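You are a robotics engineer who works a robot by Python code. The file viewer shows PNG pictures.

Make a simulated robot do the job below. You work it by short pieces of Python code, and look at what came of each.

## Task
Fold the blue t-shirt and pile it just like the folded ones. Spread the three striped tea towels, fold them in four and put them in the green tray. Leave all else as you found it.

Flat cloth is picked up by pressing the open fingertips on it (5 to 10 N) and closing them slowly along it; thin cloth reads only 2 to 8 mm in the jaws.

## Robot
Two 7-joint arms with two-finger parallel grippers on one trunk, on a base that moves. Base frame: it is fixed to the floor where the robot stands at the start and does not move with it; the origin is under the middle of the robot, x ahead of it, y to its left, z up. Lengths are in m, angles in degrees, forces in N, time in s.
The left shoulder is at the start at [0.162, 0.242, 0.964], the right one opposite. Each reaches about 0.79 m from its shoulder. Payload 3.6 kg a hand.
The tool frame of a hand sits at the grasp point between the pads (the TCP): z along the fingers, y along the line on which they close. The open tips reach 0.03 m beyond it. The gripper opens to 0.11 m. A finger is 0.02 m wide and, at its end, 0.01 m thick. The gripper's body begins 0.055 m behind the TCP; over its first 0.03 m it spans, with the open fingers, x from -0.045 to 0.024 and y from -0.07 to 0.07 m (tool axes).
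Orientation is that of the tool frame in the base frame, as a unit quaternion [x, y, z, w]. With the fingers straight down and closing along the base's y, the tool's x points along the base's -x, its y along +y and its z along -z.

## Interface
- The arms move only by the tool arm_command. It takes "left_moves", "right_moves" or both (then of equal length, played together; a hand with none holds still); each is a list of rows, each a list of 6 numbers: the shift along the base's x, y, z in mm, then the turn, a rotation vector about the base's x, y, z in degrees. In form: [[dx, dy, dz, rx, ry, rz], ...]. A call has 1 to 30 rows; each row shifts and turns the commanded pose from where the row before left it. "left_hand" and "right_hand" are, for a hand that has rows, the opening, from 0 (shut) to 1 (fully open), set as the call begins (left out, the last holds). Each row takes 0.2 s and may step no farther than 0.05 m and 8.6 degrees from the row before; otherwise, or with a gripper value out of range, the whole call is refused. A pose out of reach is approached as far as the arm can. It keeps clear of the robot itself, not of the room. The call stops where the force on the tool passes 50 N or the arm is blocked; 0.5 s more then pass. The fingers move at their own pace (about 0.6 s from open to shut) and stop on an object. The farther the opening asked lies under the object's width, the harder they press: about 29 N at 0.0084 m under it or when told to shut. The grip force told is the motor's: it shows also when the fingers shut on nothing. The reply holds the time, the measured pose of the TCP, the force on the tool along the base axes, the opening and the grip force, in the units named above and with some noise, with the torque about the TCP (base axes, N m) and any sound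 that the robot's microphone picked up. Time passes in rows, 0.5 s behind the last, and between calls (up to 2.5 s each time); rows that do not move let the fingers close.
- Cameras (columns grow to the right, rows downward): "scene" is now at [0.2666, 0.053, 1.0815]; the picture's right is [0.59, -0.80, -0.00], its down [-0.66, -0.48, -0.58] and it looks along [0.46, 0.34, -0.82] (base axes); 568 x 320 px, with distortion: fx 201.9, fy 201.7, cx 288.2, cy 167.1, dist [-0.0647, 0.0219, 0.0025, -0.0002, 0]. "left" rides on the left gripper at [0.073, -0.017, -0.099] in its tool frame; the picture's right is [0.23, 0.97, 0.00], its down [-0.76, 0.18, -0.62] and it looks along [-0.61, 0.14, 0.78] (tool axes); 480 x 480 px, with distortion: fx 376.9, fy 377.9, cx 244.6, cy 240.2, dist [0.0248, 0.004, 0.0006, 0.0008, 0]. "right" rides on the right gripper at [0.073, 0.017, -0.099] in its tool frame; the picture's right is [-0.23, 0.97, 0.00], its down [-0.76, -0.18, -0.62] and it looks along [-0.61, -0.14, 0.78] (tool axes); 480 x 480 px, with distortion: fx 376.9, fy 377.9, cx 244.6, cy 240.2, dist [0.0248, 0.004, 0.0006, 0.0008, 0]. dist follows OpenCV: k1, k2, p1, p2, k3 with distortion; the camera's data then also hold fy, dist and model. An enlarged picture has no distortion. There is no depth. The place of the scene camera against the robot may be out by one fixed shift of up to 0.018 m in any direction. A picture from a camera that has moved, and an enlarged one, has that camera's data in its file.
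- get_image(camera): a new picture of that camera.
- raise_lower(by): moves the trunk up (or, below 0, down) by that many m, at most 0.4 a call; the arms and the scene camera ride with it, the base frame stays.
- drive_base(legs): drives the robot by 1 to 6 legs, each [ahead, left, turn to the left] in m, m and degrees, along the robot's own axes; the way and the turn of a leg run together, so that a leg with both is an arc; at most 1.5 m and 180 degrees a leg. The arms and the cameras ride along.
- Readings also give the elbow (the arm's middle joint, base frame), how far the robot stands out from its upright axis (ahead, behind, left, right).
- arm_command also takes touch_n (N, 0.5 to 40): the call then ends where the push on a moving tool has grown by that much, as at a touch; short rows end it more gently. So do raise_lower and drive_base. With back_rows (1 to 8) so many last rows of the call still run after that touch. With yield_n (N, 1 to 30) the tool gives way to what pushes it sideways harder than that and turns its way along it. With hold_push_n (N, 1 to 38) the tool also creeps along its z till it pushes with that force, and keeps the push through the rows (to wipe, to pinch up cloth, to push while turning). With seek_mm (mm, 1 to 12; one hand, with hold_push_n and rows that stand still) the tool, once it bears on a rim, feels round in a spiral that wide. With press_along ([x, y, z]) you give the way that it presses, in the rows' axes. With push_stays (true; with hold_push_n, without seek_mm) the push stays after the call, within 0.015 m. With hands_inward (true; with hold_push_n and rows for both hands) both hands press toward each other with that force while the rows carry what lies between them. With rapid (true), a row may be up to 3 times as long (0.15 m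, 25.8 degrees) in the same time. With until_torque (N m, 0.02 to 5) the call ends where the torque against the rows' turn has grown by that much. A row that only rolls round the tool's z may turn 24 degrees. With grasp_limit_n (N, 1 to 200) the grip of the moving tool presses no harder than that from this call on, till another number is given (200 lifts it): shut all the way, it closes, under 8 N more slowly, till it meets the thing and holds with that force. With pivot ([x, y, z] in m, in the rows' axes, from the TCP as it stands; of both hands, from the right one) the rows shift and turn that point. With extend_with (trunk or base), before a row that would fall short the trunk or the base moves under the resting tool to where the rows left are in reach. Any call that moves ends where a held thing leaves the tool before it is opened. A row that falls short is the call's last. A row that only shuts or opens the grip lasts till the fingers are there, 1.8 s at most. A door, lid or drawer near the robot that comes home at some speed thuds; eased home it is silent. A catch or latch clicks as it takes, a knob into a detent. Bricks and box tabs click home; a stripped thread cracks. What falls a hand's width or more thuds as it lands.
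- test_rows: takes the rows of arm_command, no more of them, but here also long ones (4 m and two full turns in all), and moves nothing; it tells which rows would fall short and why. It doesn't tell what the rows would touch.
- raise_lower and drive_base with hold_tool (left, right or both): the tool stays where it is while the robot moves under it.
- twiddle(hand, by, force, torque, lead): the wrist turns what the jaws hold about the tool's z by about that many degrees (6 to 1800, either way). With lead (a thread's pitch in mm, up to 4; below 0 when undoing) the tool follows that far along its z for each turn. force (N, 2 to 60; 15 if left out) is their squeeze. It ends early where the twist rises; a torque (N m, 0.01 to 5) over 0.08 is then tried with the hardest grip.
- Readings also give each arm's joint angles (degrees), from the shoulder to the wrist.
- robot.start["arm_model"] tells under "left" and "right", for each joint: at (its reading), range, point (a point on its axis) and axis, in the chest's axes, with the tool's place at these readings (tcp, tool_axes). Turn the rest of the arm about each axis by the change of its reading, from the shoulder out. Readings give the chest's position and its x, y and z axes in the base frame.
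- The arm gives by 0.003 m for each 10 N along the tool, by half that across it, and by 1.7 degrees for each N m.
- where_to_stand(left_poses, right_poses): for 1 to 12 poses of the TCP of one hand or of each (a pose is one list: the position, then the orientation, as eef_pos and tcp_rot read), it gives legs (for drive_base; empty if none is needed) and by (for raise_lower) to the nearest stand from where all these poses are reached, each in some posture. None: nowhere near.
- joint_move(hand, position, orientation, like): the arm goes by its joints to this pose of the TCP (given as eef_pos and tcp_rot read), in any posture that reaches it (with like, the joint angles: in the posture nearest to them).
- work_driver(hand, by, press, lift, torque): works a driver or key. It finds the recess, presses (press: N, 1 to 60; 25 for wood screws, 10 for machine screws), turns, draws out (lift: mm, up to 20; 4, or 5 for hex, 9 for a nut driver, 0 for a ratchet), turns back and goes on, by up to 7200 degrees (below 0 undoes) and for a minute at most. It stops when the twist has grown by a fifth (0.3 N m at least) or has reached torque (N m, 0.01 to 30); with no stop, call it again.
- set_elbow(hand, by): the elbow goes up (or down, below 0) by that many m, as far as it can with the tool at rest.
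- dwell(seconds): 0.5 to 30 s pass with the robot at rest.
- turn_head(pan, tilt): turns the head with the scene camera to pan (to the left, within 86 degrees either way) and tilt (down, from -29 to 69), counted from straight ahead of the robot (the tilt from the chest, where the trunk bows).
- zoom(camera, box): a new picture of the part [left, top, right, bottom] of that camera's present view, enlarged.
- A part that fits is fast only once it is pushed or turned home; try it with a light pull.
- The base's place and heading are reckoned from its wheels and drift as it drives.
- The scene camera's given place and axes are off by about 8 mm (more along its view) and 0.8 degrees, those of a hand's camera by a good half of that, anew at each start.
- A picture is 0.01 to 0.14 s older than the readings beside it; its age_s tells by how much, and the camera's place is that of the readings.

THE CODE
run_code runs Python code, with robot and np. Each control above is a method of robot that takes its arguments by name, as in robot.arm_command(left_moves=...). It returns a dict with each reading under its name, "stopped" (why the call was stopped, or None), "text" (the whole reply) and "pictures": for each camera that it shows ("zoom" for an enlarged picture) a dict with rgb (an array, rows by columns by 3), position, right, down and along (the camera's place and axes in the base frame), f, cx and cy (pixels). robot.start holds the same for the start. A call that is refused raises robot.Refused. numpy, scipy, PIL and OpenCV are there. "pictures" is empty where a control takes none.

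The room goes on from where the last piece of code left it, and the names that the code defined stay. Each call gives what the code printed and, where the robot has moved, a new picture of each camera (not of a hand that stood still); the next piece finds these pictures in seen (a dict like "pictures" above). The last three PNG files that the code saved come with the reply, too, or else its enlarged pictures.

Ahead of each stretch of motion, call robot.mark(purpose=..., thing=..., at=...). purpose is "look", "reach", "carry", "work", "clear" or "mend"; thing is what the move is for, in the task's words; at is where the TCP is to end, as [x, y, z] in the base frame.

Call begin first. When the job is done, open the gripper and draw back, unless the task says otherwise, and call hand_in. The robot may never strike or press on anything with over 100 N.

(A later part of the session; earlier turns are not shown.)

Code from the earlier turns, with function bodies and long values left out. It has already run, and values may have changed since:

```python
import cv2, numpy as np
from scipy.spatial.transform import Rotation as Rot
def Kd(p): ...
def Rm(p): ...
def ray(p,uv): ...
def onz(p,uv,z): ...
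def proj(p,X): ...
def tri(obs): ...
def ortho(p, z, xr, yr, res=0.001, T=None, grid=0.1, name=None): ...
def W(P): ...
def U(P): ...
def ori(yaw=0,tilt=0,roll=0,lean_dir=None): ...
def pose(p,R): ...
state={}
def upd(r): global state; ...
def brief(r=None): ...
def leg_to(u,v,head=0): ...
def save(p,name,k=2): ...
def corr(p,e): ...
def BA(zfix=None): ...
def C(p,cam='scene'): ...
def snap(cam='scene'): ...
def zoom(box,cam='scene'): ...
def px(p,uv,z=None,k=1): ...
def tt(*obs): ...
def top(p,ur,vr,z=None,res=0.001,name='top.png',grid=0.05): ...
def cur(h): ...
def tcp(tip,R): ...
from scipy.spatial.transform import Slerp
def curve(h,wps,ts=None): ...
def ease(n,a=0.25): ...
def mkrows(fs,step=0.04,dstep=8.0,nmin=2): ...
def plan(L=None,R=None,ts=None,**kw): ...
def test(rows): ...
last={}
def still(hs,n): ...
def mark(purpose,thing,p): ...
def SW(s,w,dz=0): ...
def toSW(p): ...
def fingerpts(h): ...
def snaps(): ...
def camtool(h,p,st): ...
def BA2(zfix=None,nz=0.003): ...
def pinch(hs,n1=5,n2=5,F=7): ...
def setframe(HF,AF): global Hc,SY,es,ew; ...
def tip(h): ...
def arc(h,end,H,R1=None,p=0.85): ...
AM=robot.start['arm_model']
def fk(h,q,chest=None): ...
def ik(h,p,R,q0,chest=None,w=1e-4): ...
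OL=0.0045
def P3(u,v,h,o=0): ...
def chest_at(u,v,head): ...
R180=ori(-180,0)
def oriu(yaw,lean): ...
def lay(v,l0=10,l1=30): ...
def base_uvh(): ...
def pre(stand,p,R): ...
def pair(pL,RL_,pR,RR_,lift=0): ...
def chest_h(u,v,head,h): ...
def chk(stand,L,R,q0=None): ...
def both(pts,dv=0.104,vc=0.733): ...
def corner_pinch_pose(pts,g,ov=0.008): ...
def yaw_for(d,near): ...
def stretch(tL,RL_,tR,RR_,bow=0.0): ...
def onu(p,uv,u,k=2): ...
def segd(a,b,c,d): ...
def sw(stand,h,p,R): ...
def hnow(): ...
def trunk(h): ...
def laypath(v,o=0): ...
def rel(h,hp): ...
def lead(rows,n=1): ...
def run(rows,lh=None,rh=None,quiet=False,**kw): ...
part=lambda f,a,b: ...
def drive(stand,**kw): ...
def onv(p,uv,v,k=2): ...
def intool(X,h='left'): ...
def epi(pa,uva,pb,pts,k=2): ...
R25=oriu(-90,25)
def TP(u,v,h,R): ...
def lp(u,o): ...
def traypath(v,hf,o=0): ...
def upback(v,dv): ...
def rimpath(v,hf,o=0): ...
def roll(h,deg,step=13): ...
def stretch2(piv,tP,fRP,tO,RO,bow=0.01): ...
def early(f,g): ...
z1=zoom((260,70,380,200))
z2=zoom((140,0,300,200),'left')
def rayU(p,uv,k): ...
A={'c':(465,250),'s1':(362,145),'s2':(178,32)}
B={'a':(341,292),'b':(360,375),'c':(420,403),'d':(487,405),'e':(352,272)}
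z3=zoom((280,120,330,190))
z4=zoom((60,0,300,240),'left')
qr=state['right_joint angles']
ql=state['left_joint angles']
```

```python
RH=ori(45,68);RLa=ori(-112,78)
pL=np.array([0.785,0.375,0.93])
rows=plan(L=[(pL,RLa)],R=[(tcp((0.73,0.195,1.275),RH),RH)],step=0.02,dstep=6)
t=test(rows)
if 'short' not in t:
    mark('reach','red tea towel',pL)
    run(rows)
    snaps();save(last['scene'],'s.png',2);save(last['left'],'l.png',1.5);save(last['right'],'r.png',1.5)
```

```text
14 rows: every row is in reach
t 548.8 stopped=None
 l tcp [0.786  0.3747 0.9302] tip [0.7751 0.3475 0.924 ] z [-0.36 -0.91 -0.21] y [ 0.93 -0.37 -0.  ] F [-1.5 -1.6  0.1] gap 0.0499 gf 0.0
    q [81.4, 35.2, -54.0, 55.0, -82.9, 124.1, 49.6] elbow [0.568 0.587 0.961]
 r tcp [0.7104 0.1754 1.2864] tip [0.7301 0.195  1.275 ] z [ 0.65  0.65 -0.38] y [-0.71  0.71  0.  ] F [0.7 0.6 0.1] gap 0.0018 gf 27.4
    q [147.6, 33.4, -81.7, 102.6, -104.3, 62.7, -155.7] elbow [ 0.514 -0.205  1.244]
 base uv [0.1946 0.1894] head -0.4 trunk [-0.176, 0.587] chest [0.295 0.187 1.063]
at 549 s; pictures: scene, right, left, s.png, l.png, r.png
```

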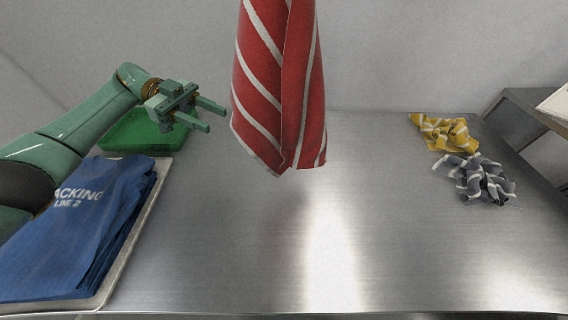

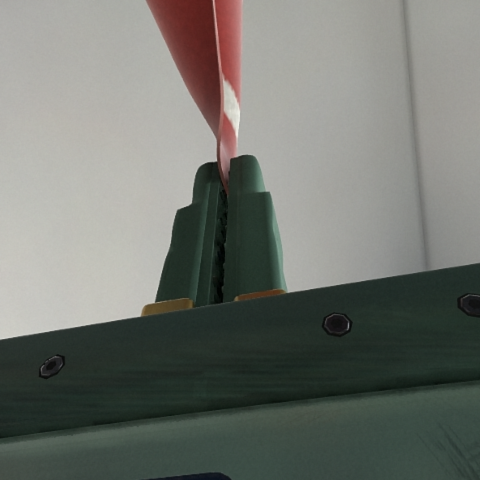

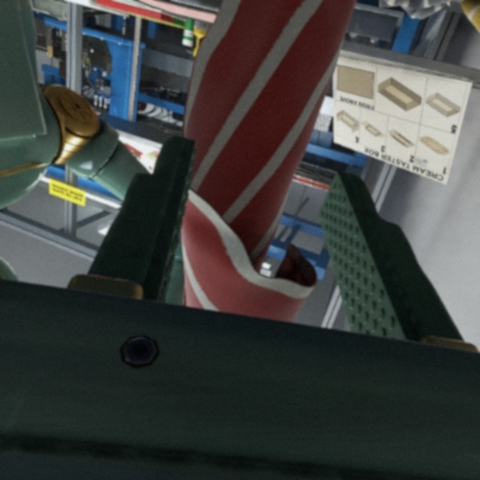

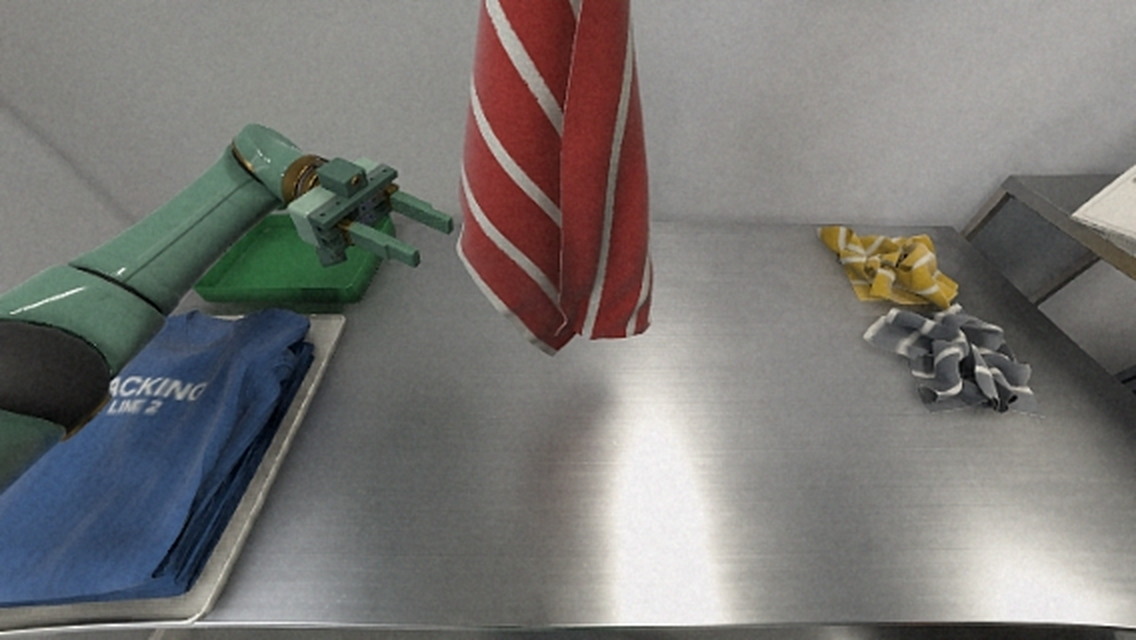

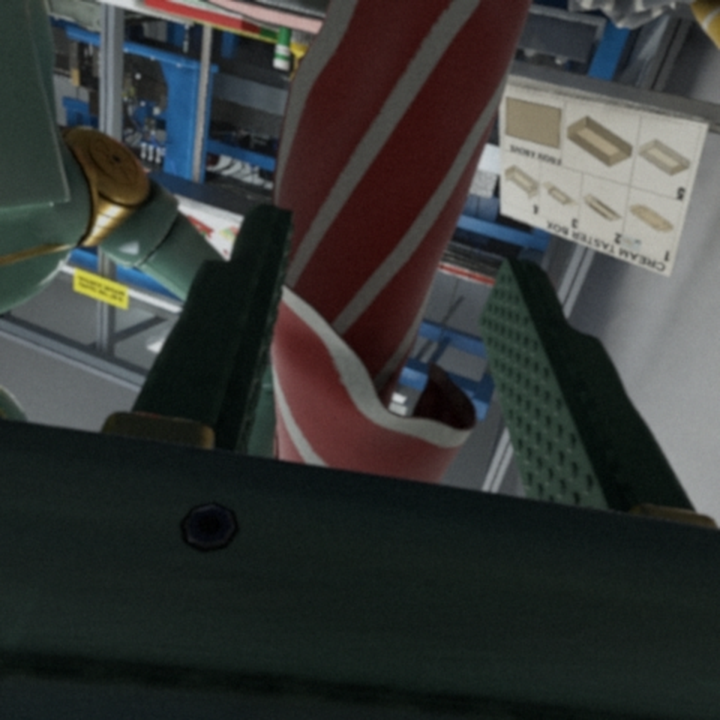

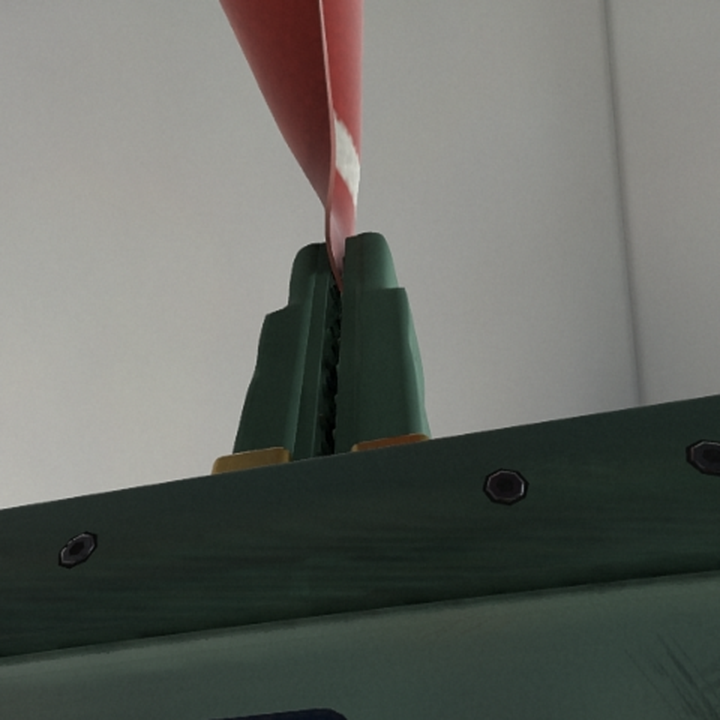

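```python
z1=zoom((240,90,340,190));save(z1,'z1.png',2)
snaps();save(last['scene'],'s.png',2);save(last['left'],'l.png',1.5)
```

```text
at 552 s; pictures: z1.png, s.png, l.png
```

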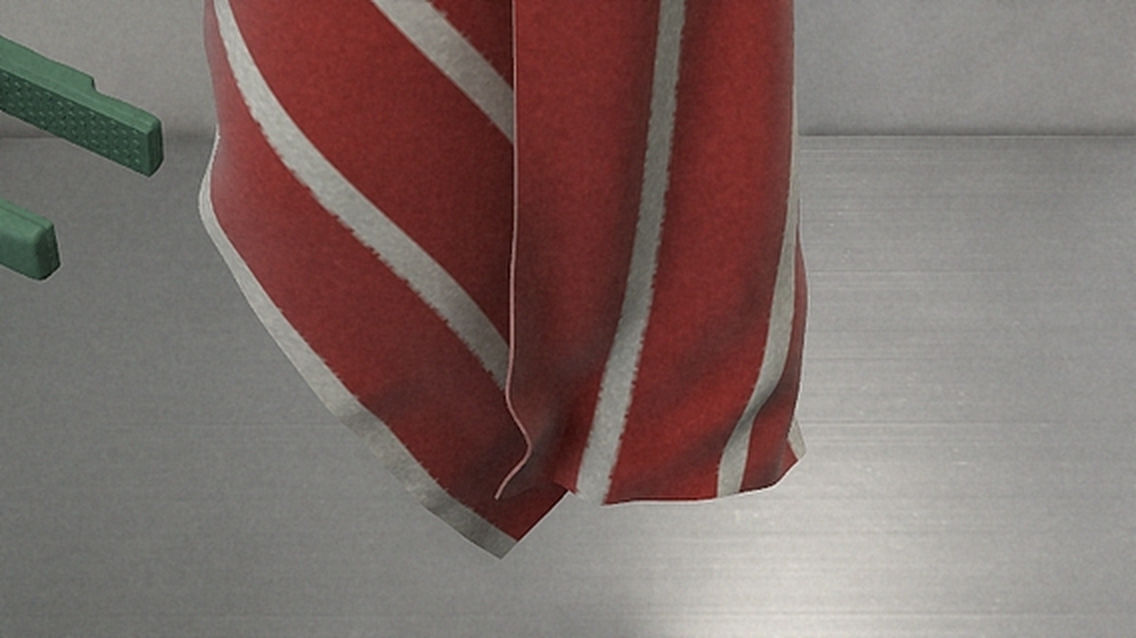

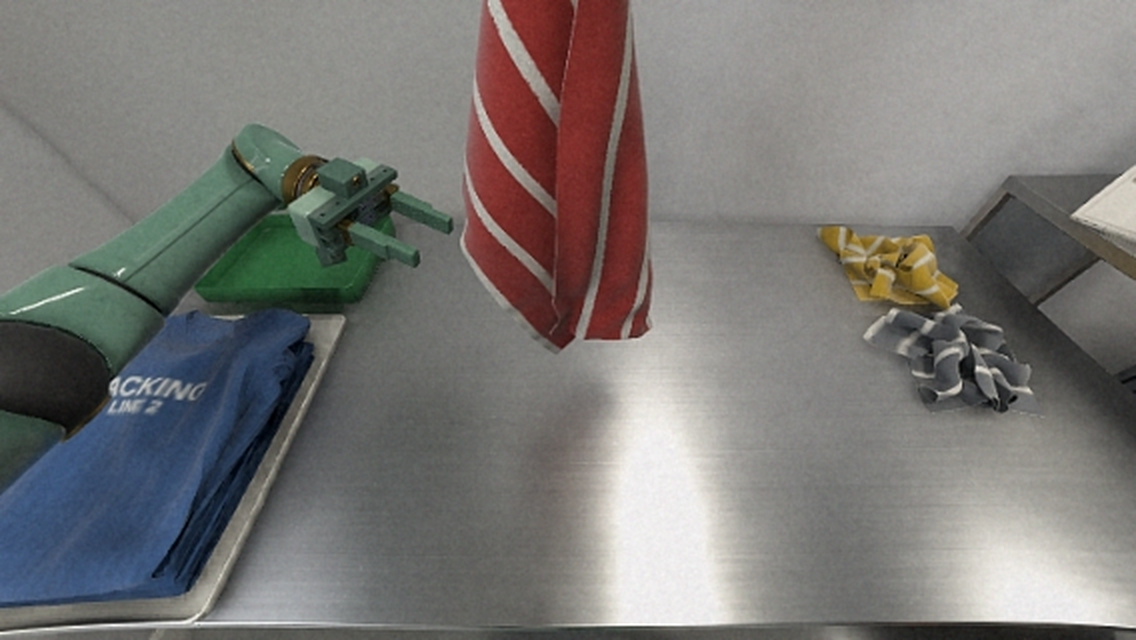

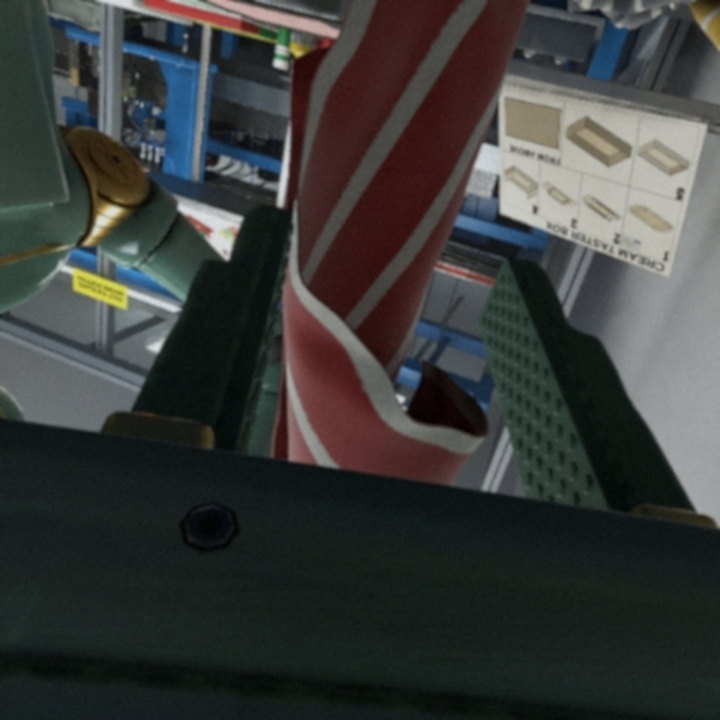

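```python
z1=zoom((240,90,340,190));z2=zoom((130,0,290,160),'left');save(z1,'z1.png',2);save(z2,'z2.png',1.5)
print(tt((z1,(497,497),2),(last['left'],(295,60),1.5)))
print('white edge',epi(last['left'],(298,280),z1,[(205,215),(320,400),(505,555)],k=1.5) if False else '')
for nm,uv in[('corner',(497,497)),('s1',(592,503)),('s2',(730,495))]:
    print(nm,[px(z1,uv,z,2).round(3) for z in(0.87,0.88,0.89)])
print('white corner',[px(z1,(503,557),z,2).round(3) for z in(0.79,0.80,0.82)])
```

```text
(array([0.6766, 0.2126, 0.884 ]), array([0.0008, 0.0008]))
white edge 
corner [array([0.689, 0.213, 0.87 ]), array([0.681, 0.213, 0.88 ]), array([0.673, 0.212, 0.89 ])]
s1 [array([0.687, 0.183, 0.87 ]), array([0.678, 0.183, 0.88 ]), array([0.67 , 0.184, 0.89 ])]
s2 [array([0.69 , 0.139, 0.87 ]), array([0.681, 0.14 , 0.88 ]), array([0.673, 0.142, 0.89 ])]
white corner [array([0.726, 0.215, 0.79 ]), array([0.718, 0.214, 0.8  ]), array([0.703, 0.213, 0.82 ])]
at 554 s; pictures: z1.png, z2.png
```

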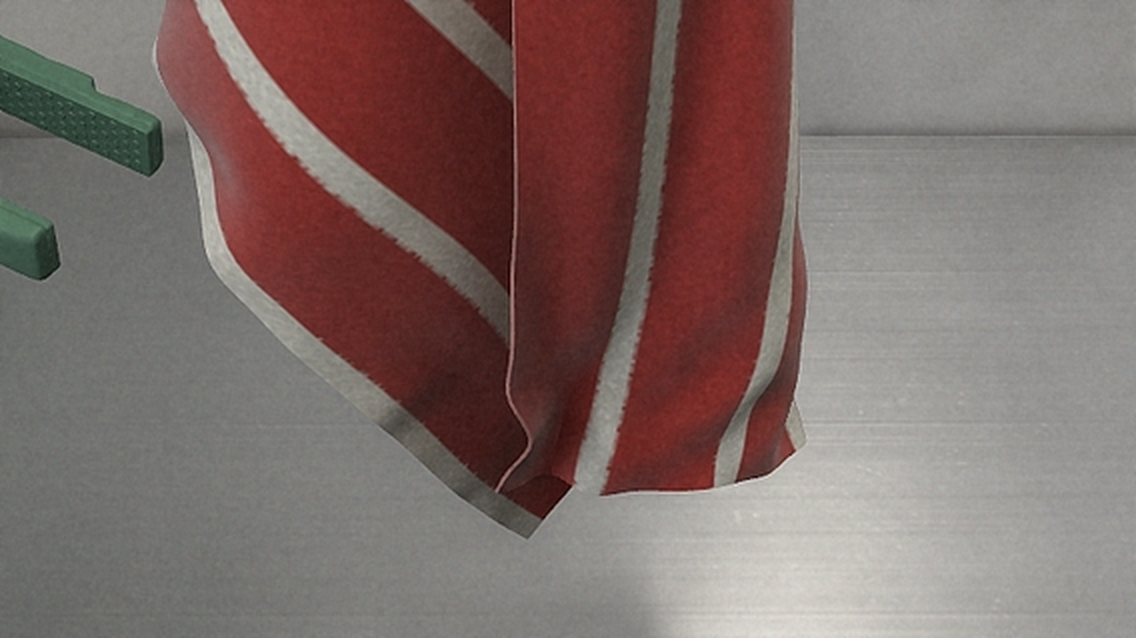

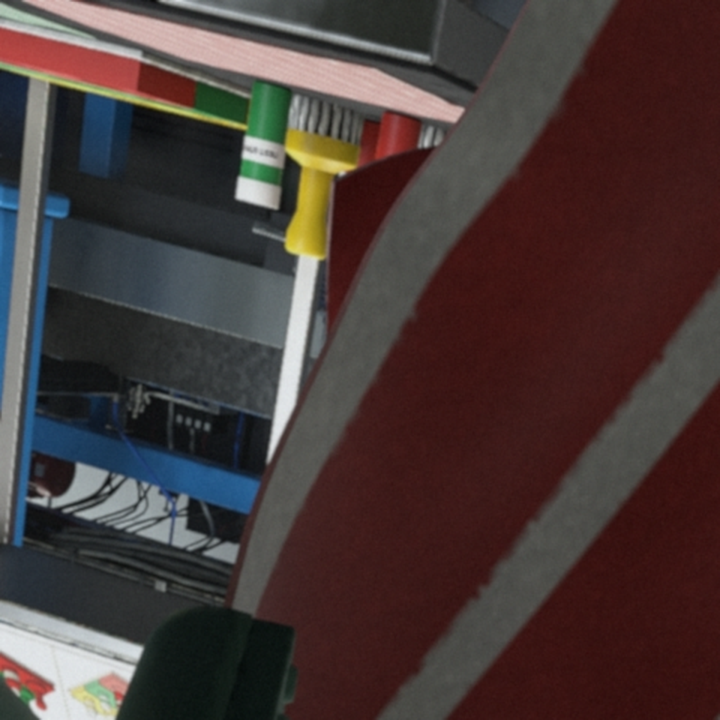

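```python
RLa=ori(-72,78);zl=U(RLa.apply([0,0,1]))
Cn=np.array([0.675,0.2126,0.884])
tg=Cn+np.array([-0.004,0,0.016])
p1=tcp(tg-0.06*zl,RLa)
rows=plan(L=[(np.array([0.715,0.37,0.928]),ori(-88,78)),(p1,RLa)],step=0.025,dstep=7)
t=test(rows)
if 'short' not in t:
    mark('reach','red tea towel',tcp(tg+0.024*zl,RLa))
    run(rows,lh=0.40)
    z1=zoom((230,90,340,200));save(z1,'z1.png',2);snaps();save(last['left'],'l.png',1.5)
```

```text
13 rows: every row is in reach
t 556.6 stopped=None
 l tcp [0.6432 0.2968 0.9181] tip [0.6522 0.2689 0.9118] z [ 0.3  -0.93 -0.21] y [ 0.95  0.31 -0.  ] F [-0.6 -1.3  0.3] gap 0.0437 gf 0.0
    q [38.4, 61.2, -34.7, 133.5, -88.8, 33.3, 136.0] elbow [0.402 0.693 0.914]
 r tcp [0.7103 0.1757 1.2864] tip [0.7299 0.1953 1.275 ] z [ 0.65  0.65 -0.38] y [-0.7   0.71  0.01] F [ 0.5  0.5 -0.2] gap 0.0018 gf 26.9
    q [147.6, 33.4, -81.8, 102.6, -104.3, 62.8, -155.6] elbow [ 0.514 -0.205  1.244]
 base uv [0.1946 0.1894] head -0.4 trunk [-0.176, 0.587] chest [0.294 0.187 1.063]
at 557 s; pictures: scene, left, z1.png, l.png
```

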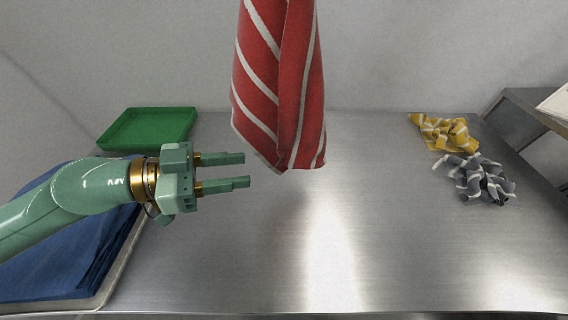

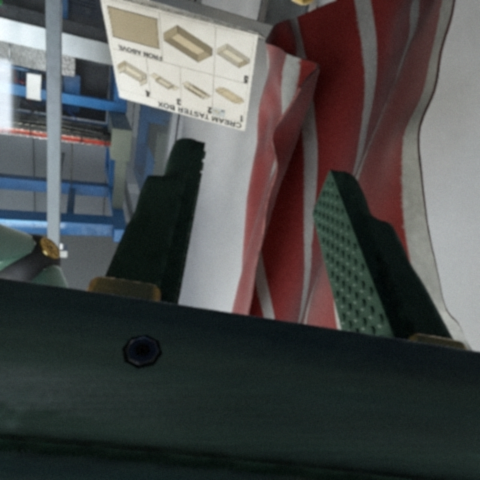

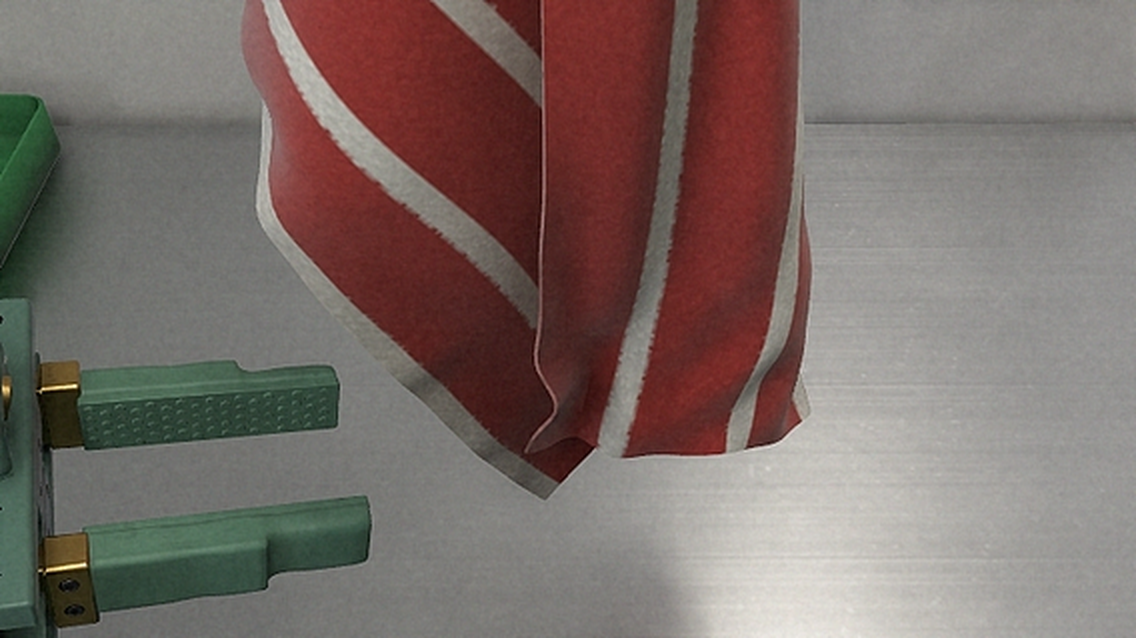

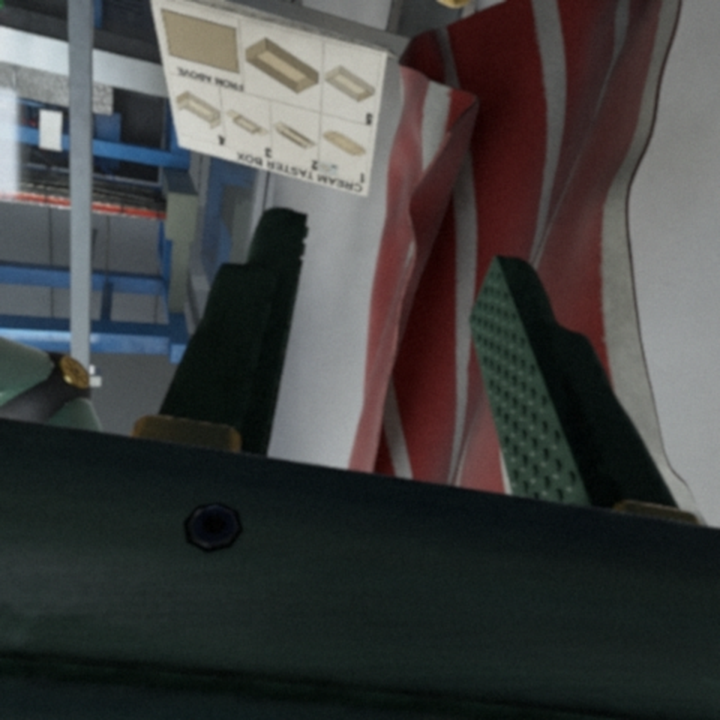

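```python
z2=zoom((210,10,370,210),'left');save(z2,'z2.png',1.8)
z1=zoom((255,130,305,185));save(z1,'z1.png',2)
```

```text
at 557 s; pictures: z2.png, z1.png
```

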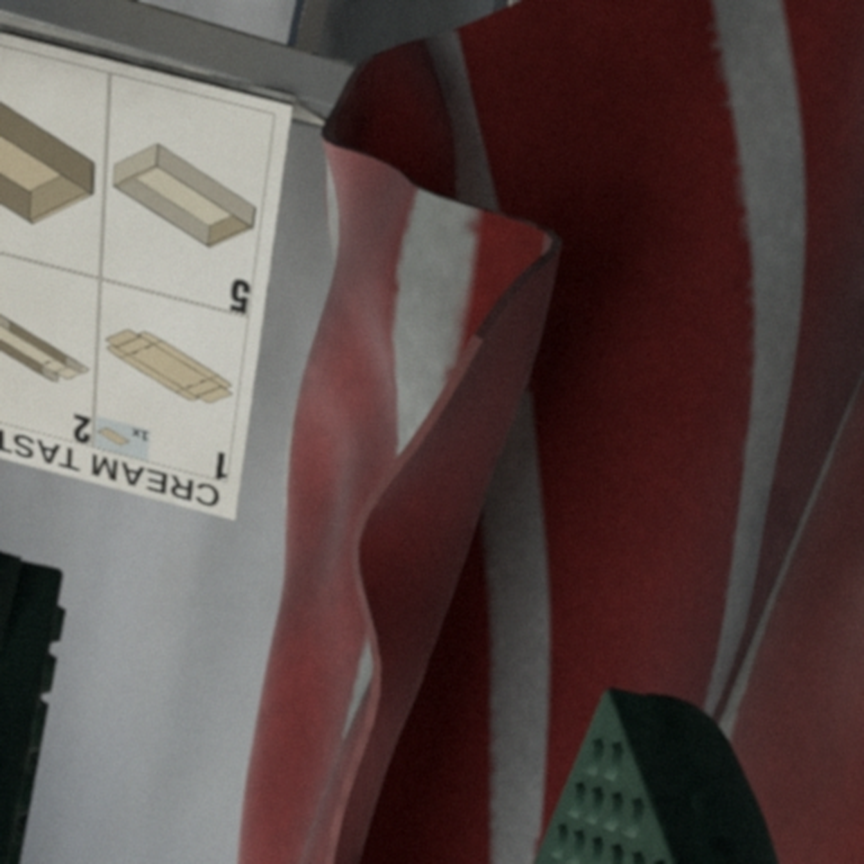

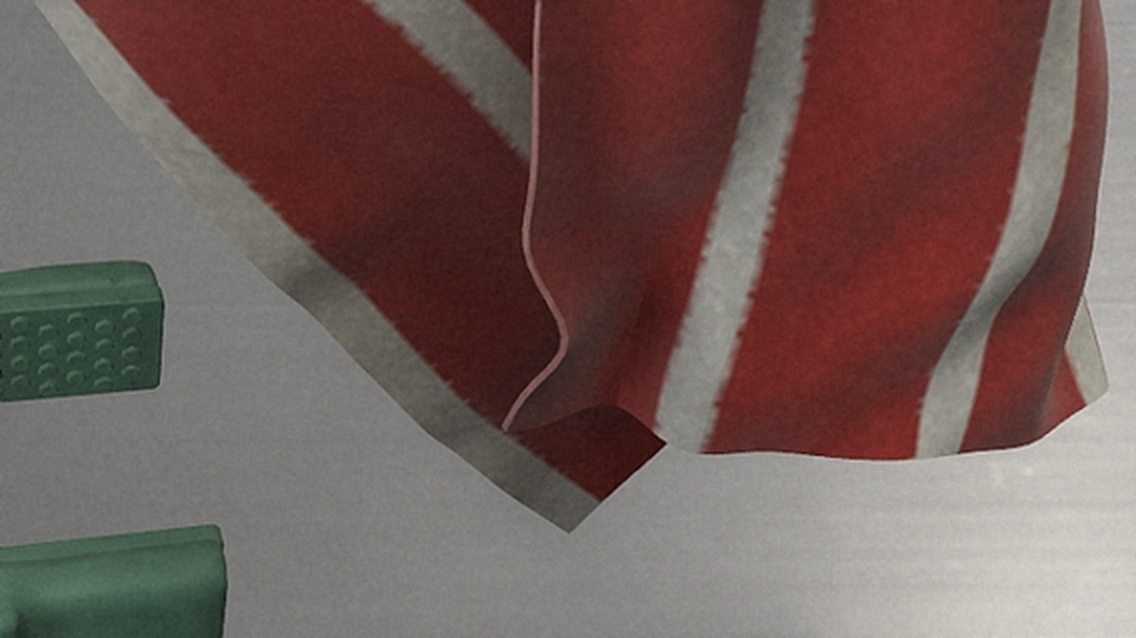

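```python
for nm,a,b in[('corner',(507,430),(477,340)),('bend',(610,405),(555,240)),('bulge',(565,345),(362,545)),('up',(526,245),(376,680)),('s1',(680,448),(447,198))]:
    X,r=tt((z1,a,2),(z2,b,1.8));print(nm,X.round(4),r[0].round(4),'tool',intool(X).round(4))
```

```text
corner [0.6829 0.2209 0.8812] 0.0012 tool [0.0183 0.0145 0.0902]
bend [0.6988 0.204  0.8694] 0.0013 tool [0.0253 0.0244 0.1133]
bulge [0.6806 0.2105 0.9056] 0.0016 tool [-0.0075  0.009   0.0941]
up [0.6857 0.2154 0.9212] 0.0 tool [-0.0221  0.0153  0.0878]
s1 [0.6903 0.1916 0.8676] 0.0013 tool [0.0252 0.0125 0.1226]
at 557 s; pictures: none, as the robot has not moved
```

```python
p0,R_=cur('left')
T_=lambda x,y,z:p0+U(R_.apply([x,y,z]))
rows=plan(L=[(T_(0.005,0.012,0.04),R_),(T_(0.007,0.015,0.086),R_)],step=0.018)
mark('reach','red tea towel',T_(0.007,0.015,0.086))
run(rows,quiet=True)
z2=zoom((120,60,400,340),'left');save(z2,'z2.png',1.5)
z1=zoom((240,120,320,195));save(z1,'z1.png',2)
```

```text
at 559 s; pictures: scene, left, z2.png, z1.png
```

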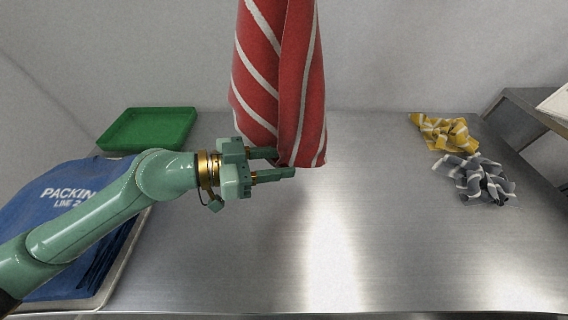

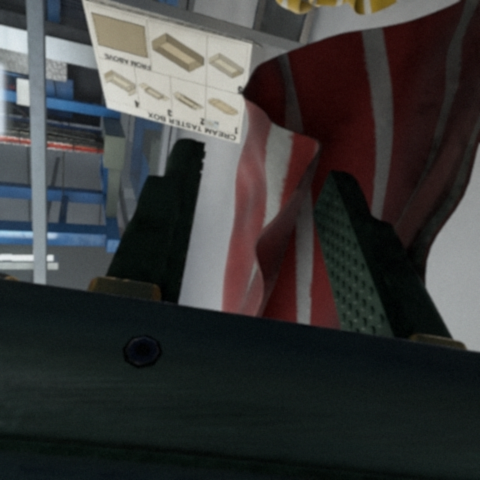

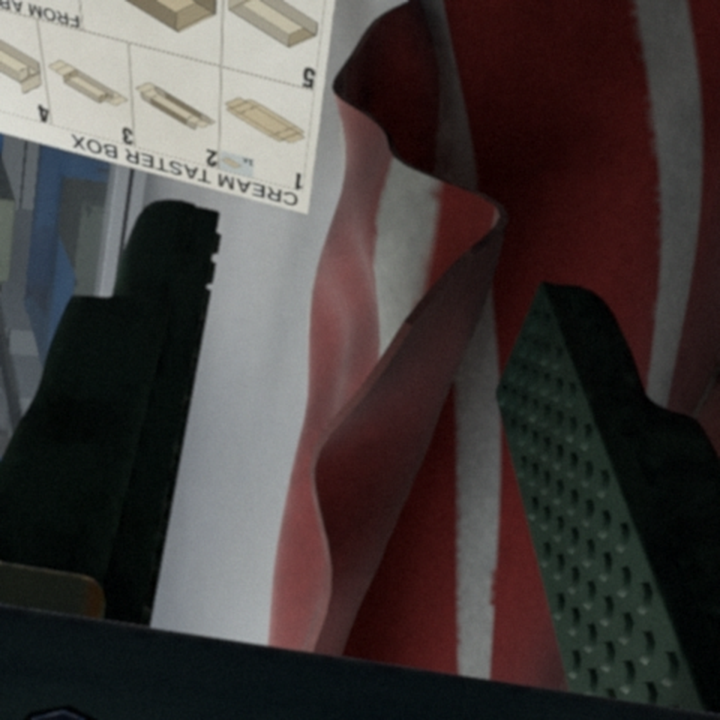

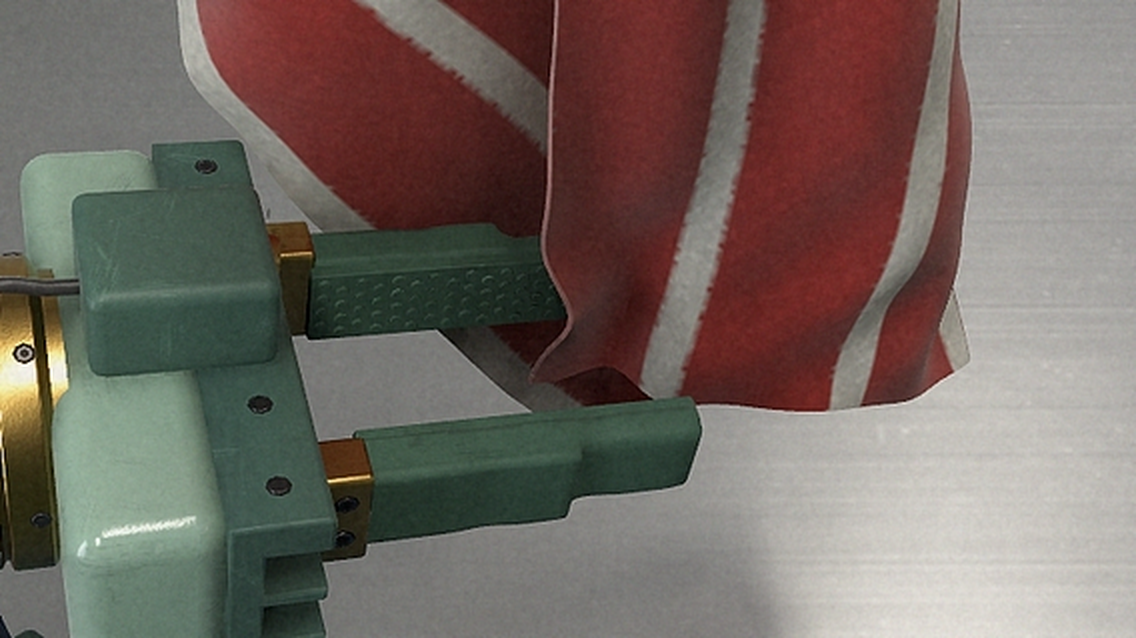

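```python
run(still(['left'],3),lh=0,grasp_limit_n=25)
print(np.linalg.norm(tip('left')-tip('right')))
tL=np.array([0.87,0.387,1.06]);tR=np.array([0.87,0.013,1.06])
fL,fR=stretch(tL,R25,tR,R25,bow=0.02)
rows=plan(L=fL,R=fR,step=0.03,dstep=8)
t=test(rows)
for s in np.linspace(0,1,6):
    (a,Ra),(b,Rb)=fL(s),fR(s);ta=a+0.03*U(Ra.apply([0,0,1]));tb=b+0.03*U(Rb.apply([0,0,1]));d=(ta-tb);print(round(s,1),ta.round(3),tb.round(3),np.linalg.norm(d).round(3),Rb.inv().apply(W(d/np.linalg.norm(d))).round(2),Ra.inv().apply(W(-d/np.linalg.norm(d))).round(2))
```

```text
t 562.9 stopped=None
 l tcp [0.6827 0.2225 0.8933] tip [0.6917 0.1946 0.887 ] z [ 0.3  -0.93 -0.21] y [ 0.95  0.31 -0.  ] F [-0.6 -1.3  0.3] gap 0.0018 gf 28.8
    q [48.2, 43.9, -46.3, 123.8, -109.7, 36.7, 147.0] elbow [0.461 0.628 0.865]
 r tcp [0.7104 0.1755 1.2864] tip [0.7301 0.1951 1.275 ] z [ 0.66  0.65 -0.38] y [-0.7   0.71  0.  ] F [ 0.4  0.4 -0.2] gap 0.0018 gf 27.0
    q [147.6, 33.4, -81.8, 102.6, -104.3, 62.8, -155.6] elbow [ 0.514 -0.205  1.244]
 base uv [0.1946 0.1894] head -0.4 trunk [-0.176, 0.587] chest [0.295 0.187 1.063]
0.38983136085267445
20 rows: every row is in reach
0.0 [0.692 0.195 0.887] [0.73  0.195 1.275] 0.39 [0.95 0.06 0.31] [-0.98  0.09 -0.18]
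0.2 [0.723 0.274 0.877] [0.758 0.159 1.232] 0.375 [0.88 0.05 0.48] [-0.99  0.1  -0.13]
0.4 [0.757 0.336 0.895] [0.786 0.122 1.189] 0.364 [0.84 0.12 0.53] [-0.99  0.1  -0.09]
0.6 [0.793 0.378 0.935] [0.814 0.086 1.146] 0.361 [0.87 0.2  0.44] [-1.    0.08 -0.05]
0.8 [0.831 0.397 0.991] [0.842 0.049 1.103] 0.365 [0.95 0.17 0.25] [-1.    0.05 -0.02]
1.0 [0.87  0.387 1.06 ] [0.87  0.013 1.06 ] 0.374 [ 1.  0. -0.] [-1.  0. -0.]
at 563 s; pictures: scene, left
```

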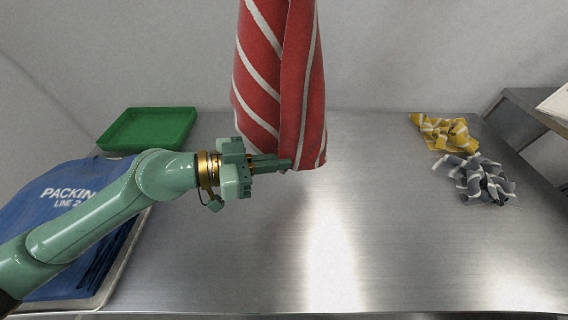

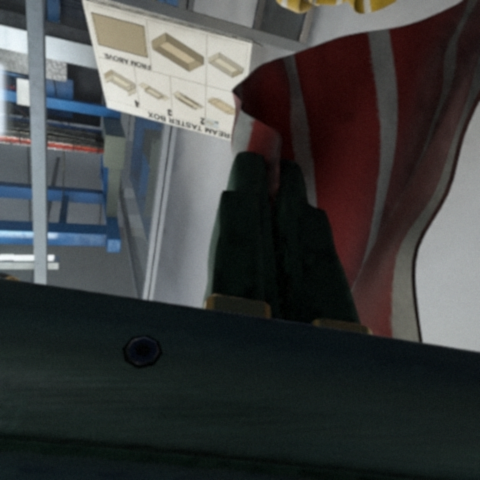

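```python
tL=np.array([0.88,0.39,1.05]);tR=np.array([0.88,0.01,1.05])
sR=Slerp([0,1],Rot.concatenate([cur('right')[1],R25]))
fL0,fR=stretch2('right',tR,lambda t:sR(float(np.clip(t,0,1))),tL,R25,bow=0.015)
fL=lambda t:(fL0(t)[0]+np.array([-0.03*np.sin(np.pi*t),0,0]),fL0(t)[1])
rows=plan(L=fL,R=fR,step=0.03,dstep=8)
t=test(rows)
if 'short' not in t:
    mark('work','red tea towel',tcp(tL,R25))
    run(rows);snaps();save(last['scene'],'s.png',2);save(last['left'],'l.png',1.5);save(last['right'],'r.png',1.5)
```

```text
20 rows: every row is in reach
t 567.5 stopped=None
 l tcp [0.868  0.391  1.0774] tip [0.8807 0.3911 1.0502] z [ 0.42  0.01 -0.91] y [0.91 0.   0.42] F [ 0.4 -0.1  0.1] gap 0.0018 gf 29.2
    q [122.6, 31.8, -80.1, 75.4, -136.8, 114.6, 95.3] elbow [0.584 0.566 1.141]
 r tcp [0.8673 0.0097 1.0768] tip [0.8801 0.0095 1.0497] z [ 0.43 -0.01 -0.9 ] y [0.9  0.01 0.43] F [ 0.2  0.8 -0.2] gap 0.0018 gf 26.7
    q [134.5, 26.8, -100.9, 73.7, -114.9, 98.1, -74.6] elbow [ 0.569 -0.172  1.191]
 base uv [0.1946 0.1894] head -0.4 trunk [-0.176, 0.587] chest [0.295 0.187 1.063]
at 568 s; pictures: scene, right, left, s.png, l.png, r.png
```

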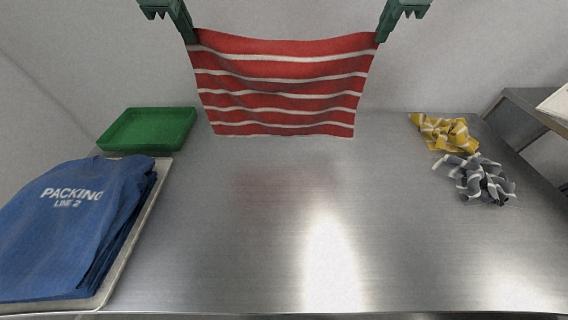

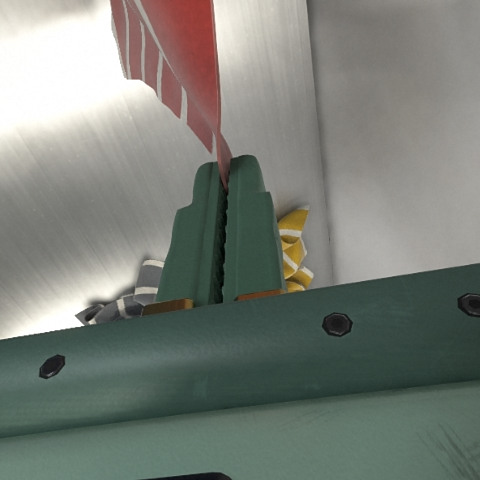

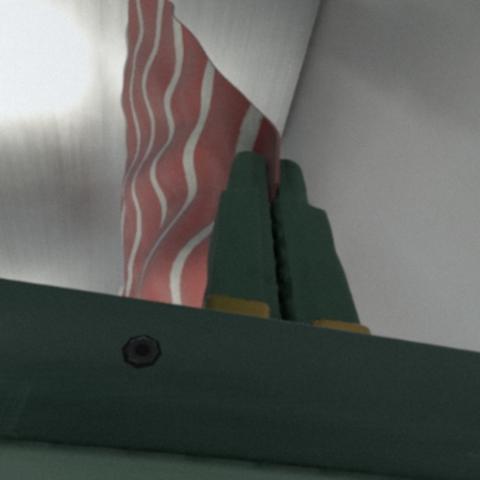

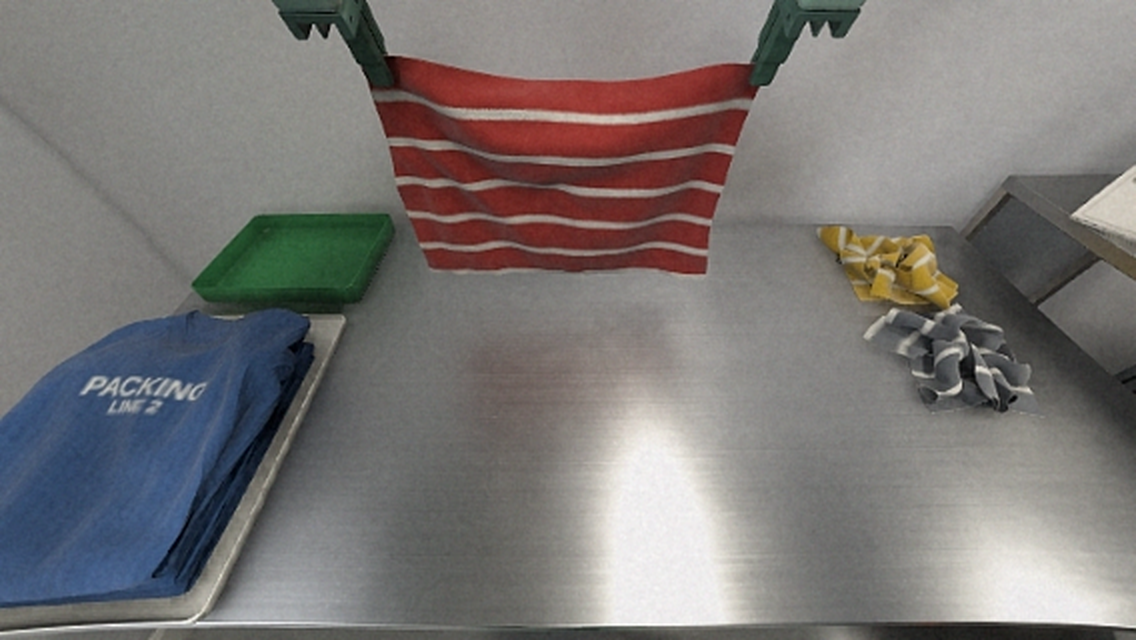

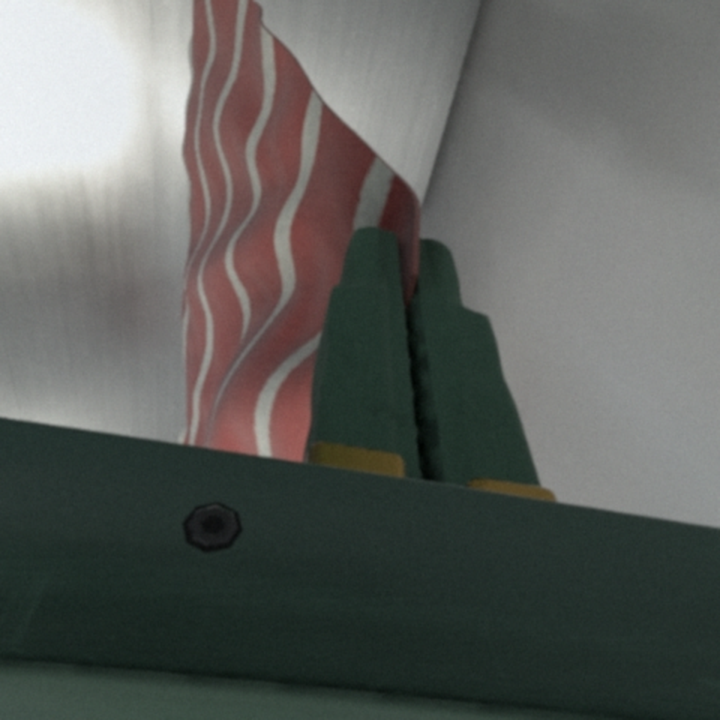

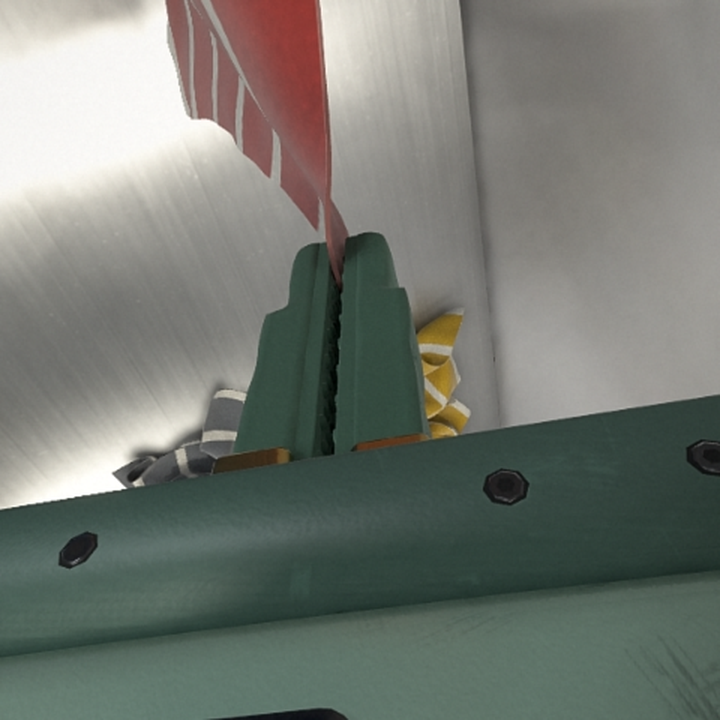

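```python
def laypath(v,o=0):
    return [TP(0.885,v,0.30+o,oriu(-90,25)),TP(0.85,v,0.258+o,oriu(-90,24)),TP(0.78,v,0.208+o,oriu(-90,22)),TP(0.61,v,0.045+o,oriu(-90,12)),TP(0.555,v,0.012+o,oriu(-90,5))]
rows=plan(L=laypath(0.3925,0.001),R=laypath(0.0075),step=0.03)
t=test(rows)
if 'short' not in t:
    mark('work','red tea towel',laypath(0.3925)[-1][0])
    run(rows);snaps();save(last['scene'],'s.png',2)
```

```text
21 rows: every row is in reach
t 572.4 stopped=None
 l tcp [0.552  0.3923 0.7456] tip [0.5547 0.3923 0.7157] z [ 0.09  0.   -1.  ] y [ 1.   -0.    0.09] F [ 0.1 -0.   0.2] gap 0.0018 gf 29.2
    q [78.7, 57.9, -91.8, 141.5, -156.2, 103.4, 143.2] elbow [0.487 0.676 0.969]
 r tcp [0.5513 0.0079 0.7443] tip [0.5539 0.0081 0.7144] z [ 0.09  0.01 -1.  ] y [ 1.   -0.01  0.09] F [ 0.3  0.8 -0.1] gap 0.0018 gf 27.1
    q [102.0, 47.0, -116.6, 139.5, -146.0, 87.8, -17.4] elbow [ 0.539 -0.268  1.028]
 base uv [0.1946 0.1894] head -0.4 trunk [-0.176, 0.587] chest [0.294 0.187 1.063]
at 572 s; pictures: scene, right, left, s.png
```

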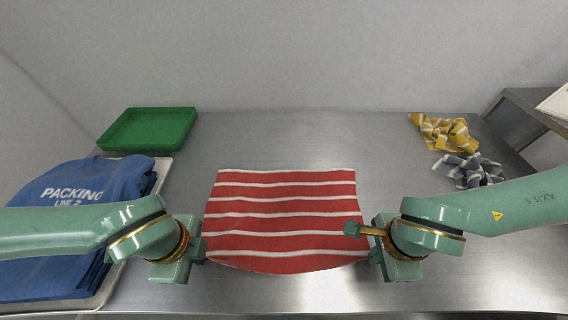

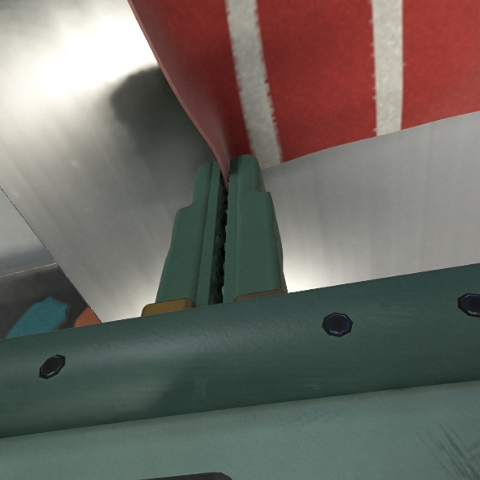

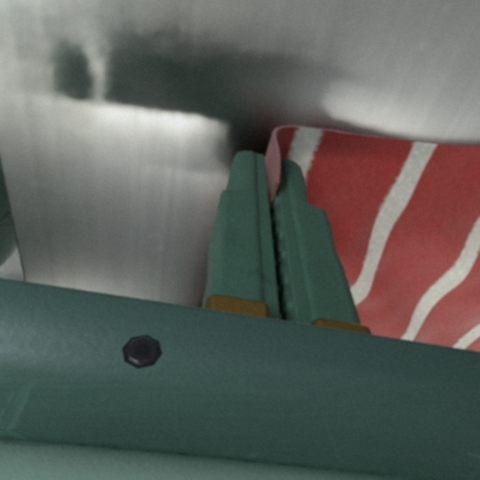

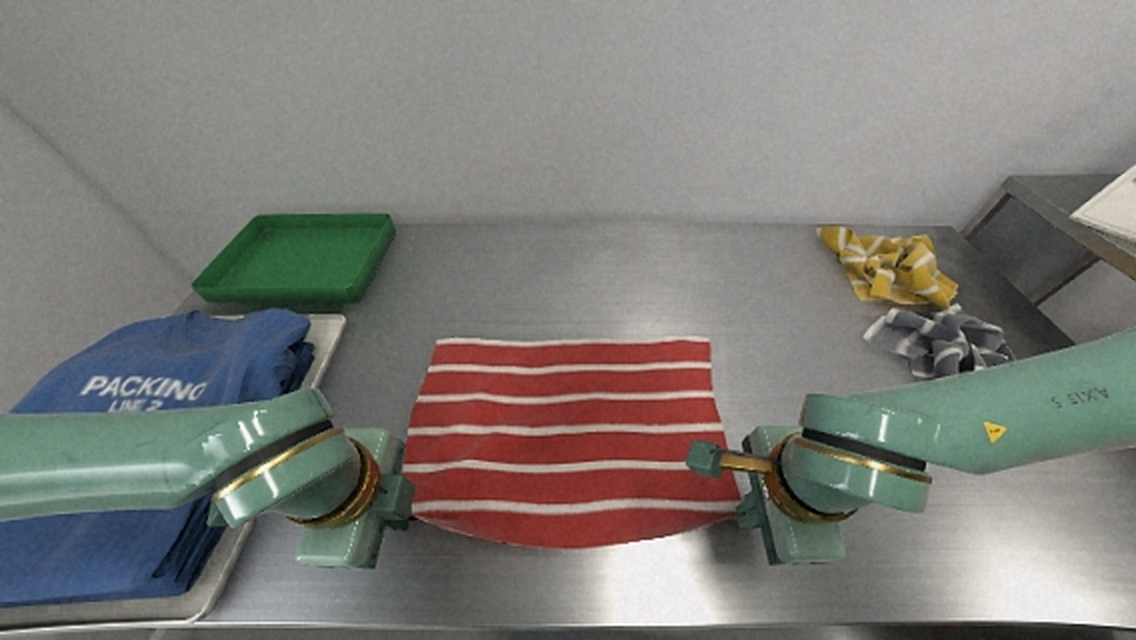

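```python
print(U(R180.apply([1,0,0])).round(2),U(R180.apply([0,0,1])).round(2),OL)
for p,R_ in[((0.537,0.205,0.76),R180),((0.537,0.205,0.76),ori(0)),((0.537,0.0,0.76),R180),((0.537,0.0,0.76),ori(0))]:
    print('L',ik('left',np.array(p),R_,state['left_joint angles']))
for p,R_ in[((0.809,0.205,0.76),R180),((0.809,0.205,0.76),ori(0))]:
    print('R',ik('right',np.array(p),R_,state['right_joint angles']))
```

```text
[1. 0. 0.] [ 0.  0. -1.] 0.0045
L (array([  95.2084,   15.2122, -102.8262,  124.2897, -138.6602,  100.2603,   80.9398]), np.float64(6.500218725415896e-07))
L (array([  62.6057,   23.0108,  -55.3769,  106.0704, -164.    ,  146.7611,  172.    ]), np.float64(0.1857368213435842))
L (array([  90.695 ,  -21.5196,  -98.0531,   81.0808, -136.309 ,  103.4347,   72.3184]), np.float64(1.4506743309859821e-06))
L (array([  81.5681,  -23.    ,  -70.5962,   49.0302, -164.    ,  141.6052,  172.    ]), np.float64(0.20268333806600775))
R (array([  94.3603,   -4.6676,  -90.8843,   47.7525, -129.1045,   98.7131,   22.3614]), np.float64(1.7520057976879577e-06))
R (array([  99.6465,   -5.2985, -103.0149,   47.7279, -113.5724,   91.1891, -154.223 ]), np.float64(3.81265756899906e-06))
at 572 s; pictures: none, as the robot has not moved
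```

```python
def relpath(v,o,end,Rend):
    return [TP(0.535,v,0.010+o,oriu(-90,-3)),TP(0.51,v,0.011+o,oriu(-90,-10)),TP(0.497,v,0.05+o,oriu(-90,-8)),(end,Rend)]
def release_spread(vL=0.3925,vR=0.0075):
    eL=P3(0.537,0.37,0.12);eR=P3(0.70,0.02,0.14)
    rows=lead(plan(L=relpath(vL,0.001,eL,ori(-125)),R=relpath(vR,0,eR,ori(-135)),ts=[0.2,0.38,0.55,1.0],step=0.035),2)
    t=test(rows)
    if 'short' not in t:
        mark('clear','tea towel',eL)
        run(rows,lh=0.3,rh=0.3);snaps();save(last['scene'],'s.png',2);top(last['scene'],(0.46,0.9),(-0.1,0.5),res=0.0006)
release_spread()
```

```text
24 rows: left hand would fall short: row 14, 15, 16, 17 (row 14: joint 4 at its end (1 is at the shoulder); short by 0.015 m and 1.0 degrees; the last pose is in reach with the trunk moved by 0.05 m; with extend_with the robot looks for a place from which the rows are in reach)
right hand would fall short: row 15 (row 15: joint 4 at its end (1 is at the shoulder); short by 0.007 m and 3.0 degrees; another posture of the arm reaches the last pose; with extend_with the robot looks for a place from which the rows are in reach)
at 572 s; pictures: scene
```

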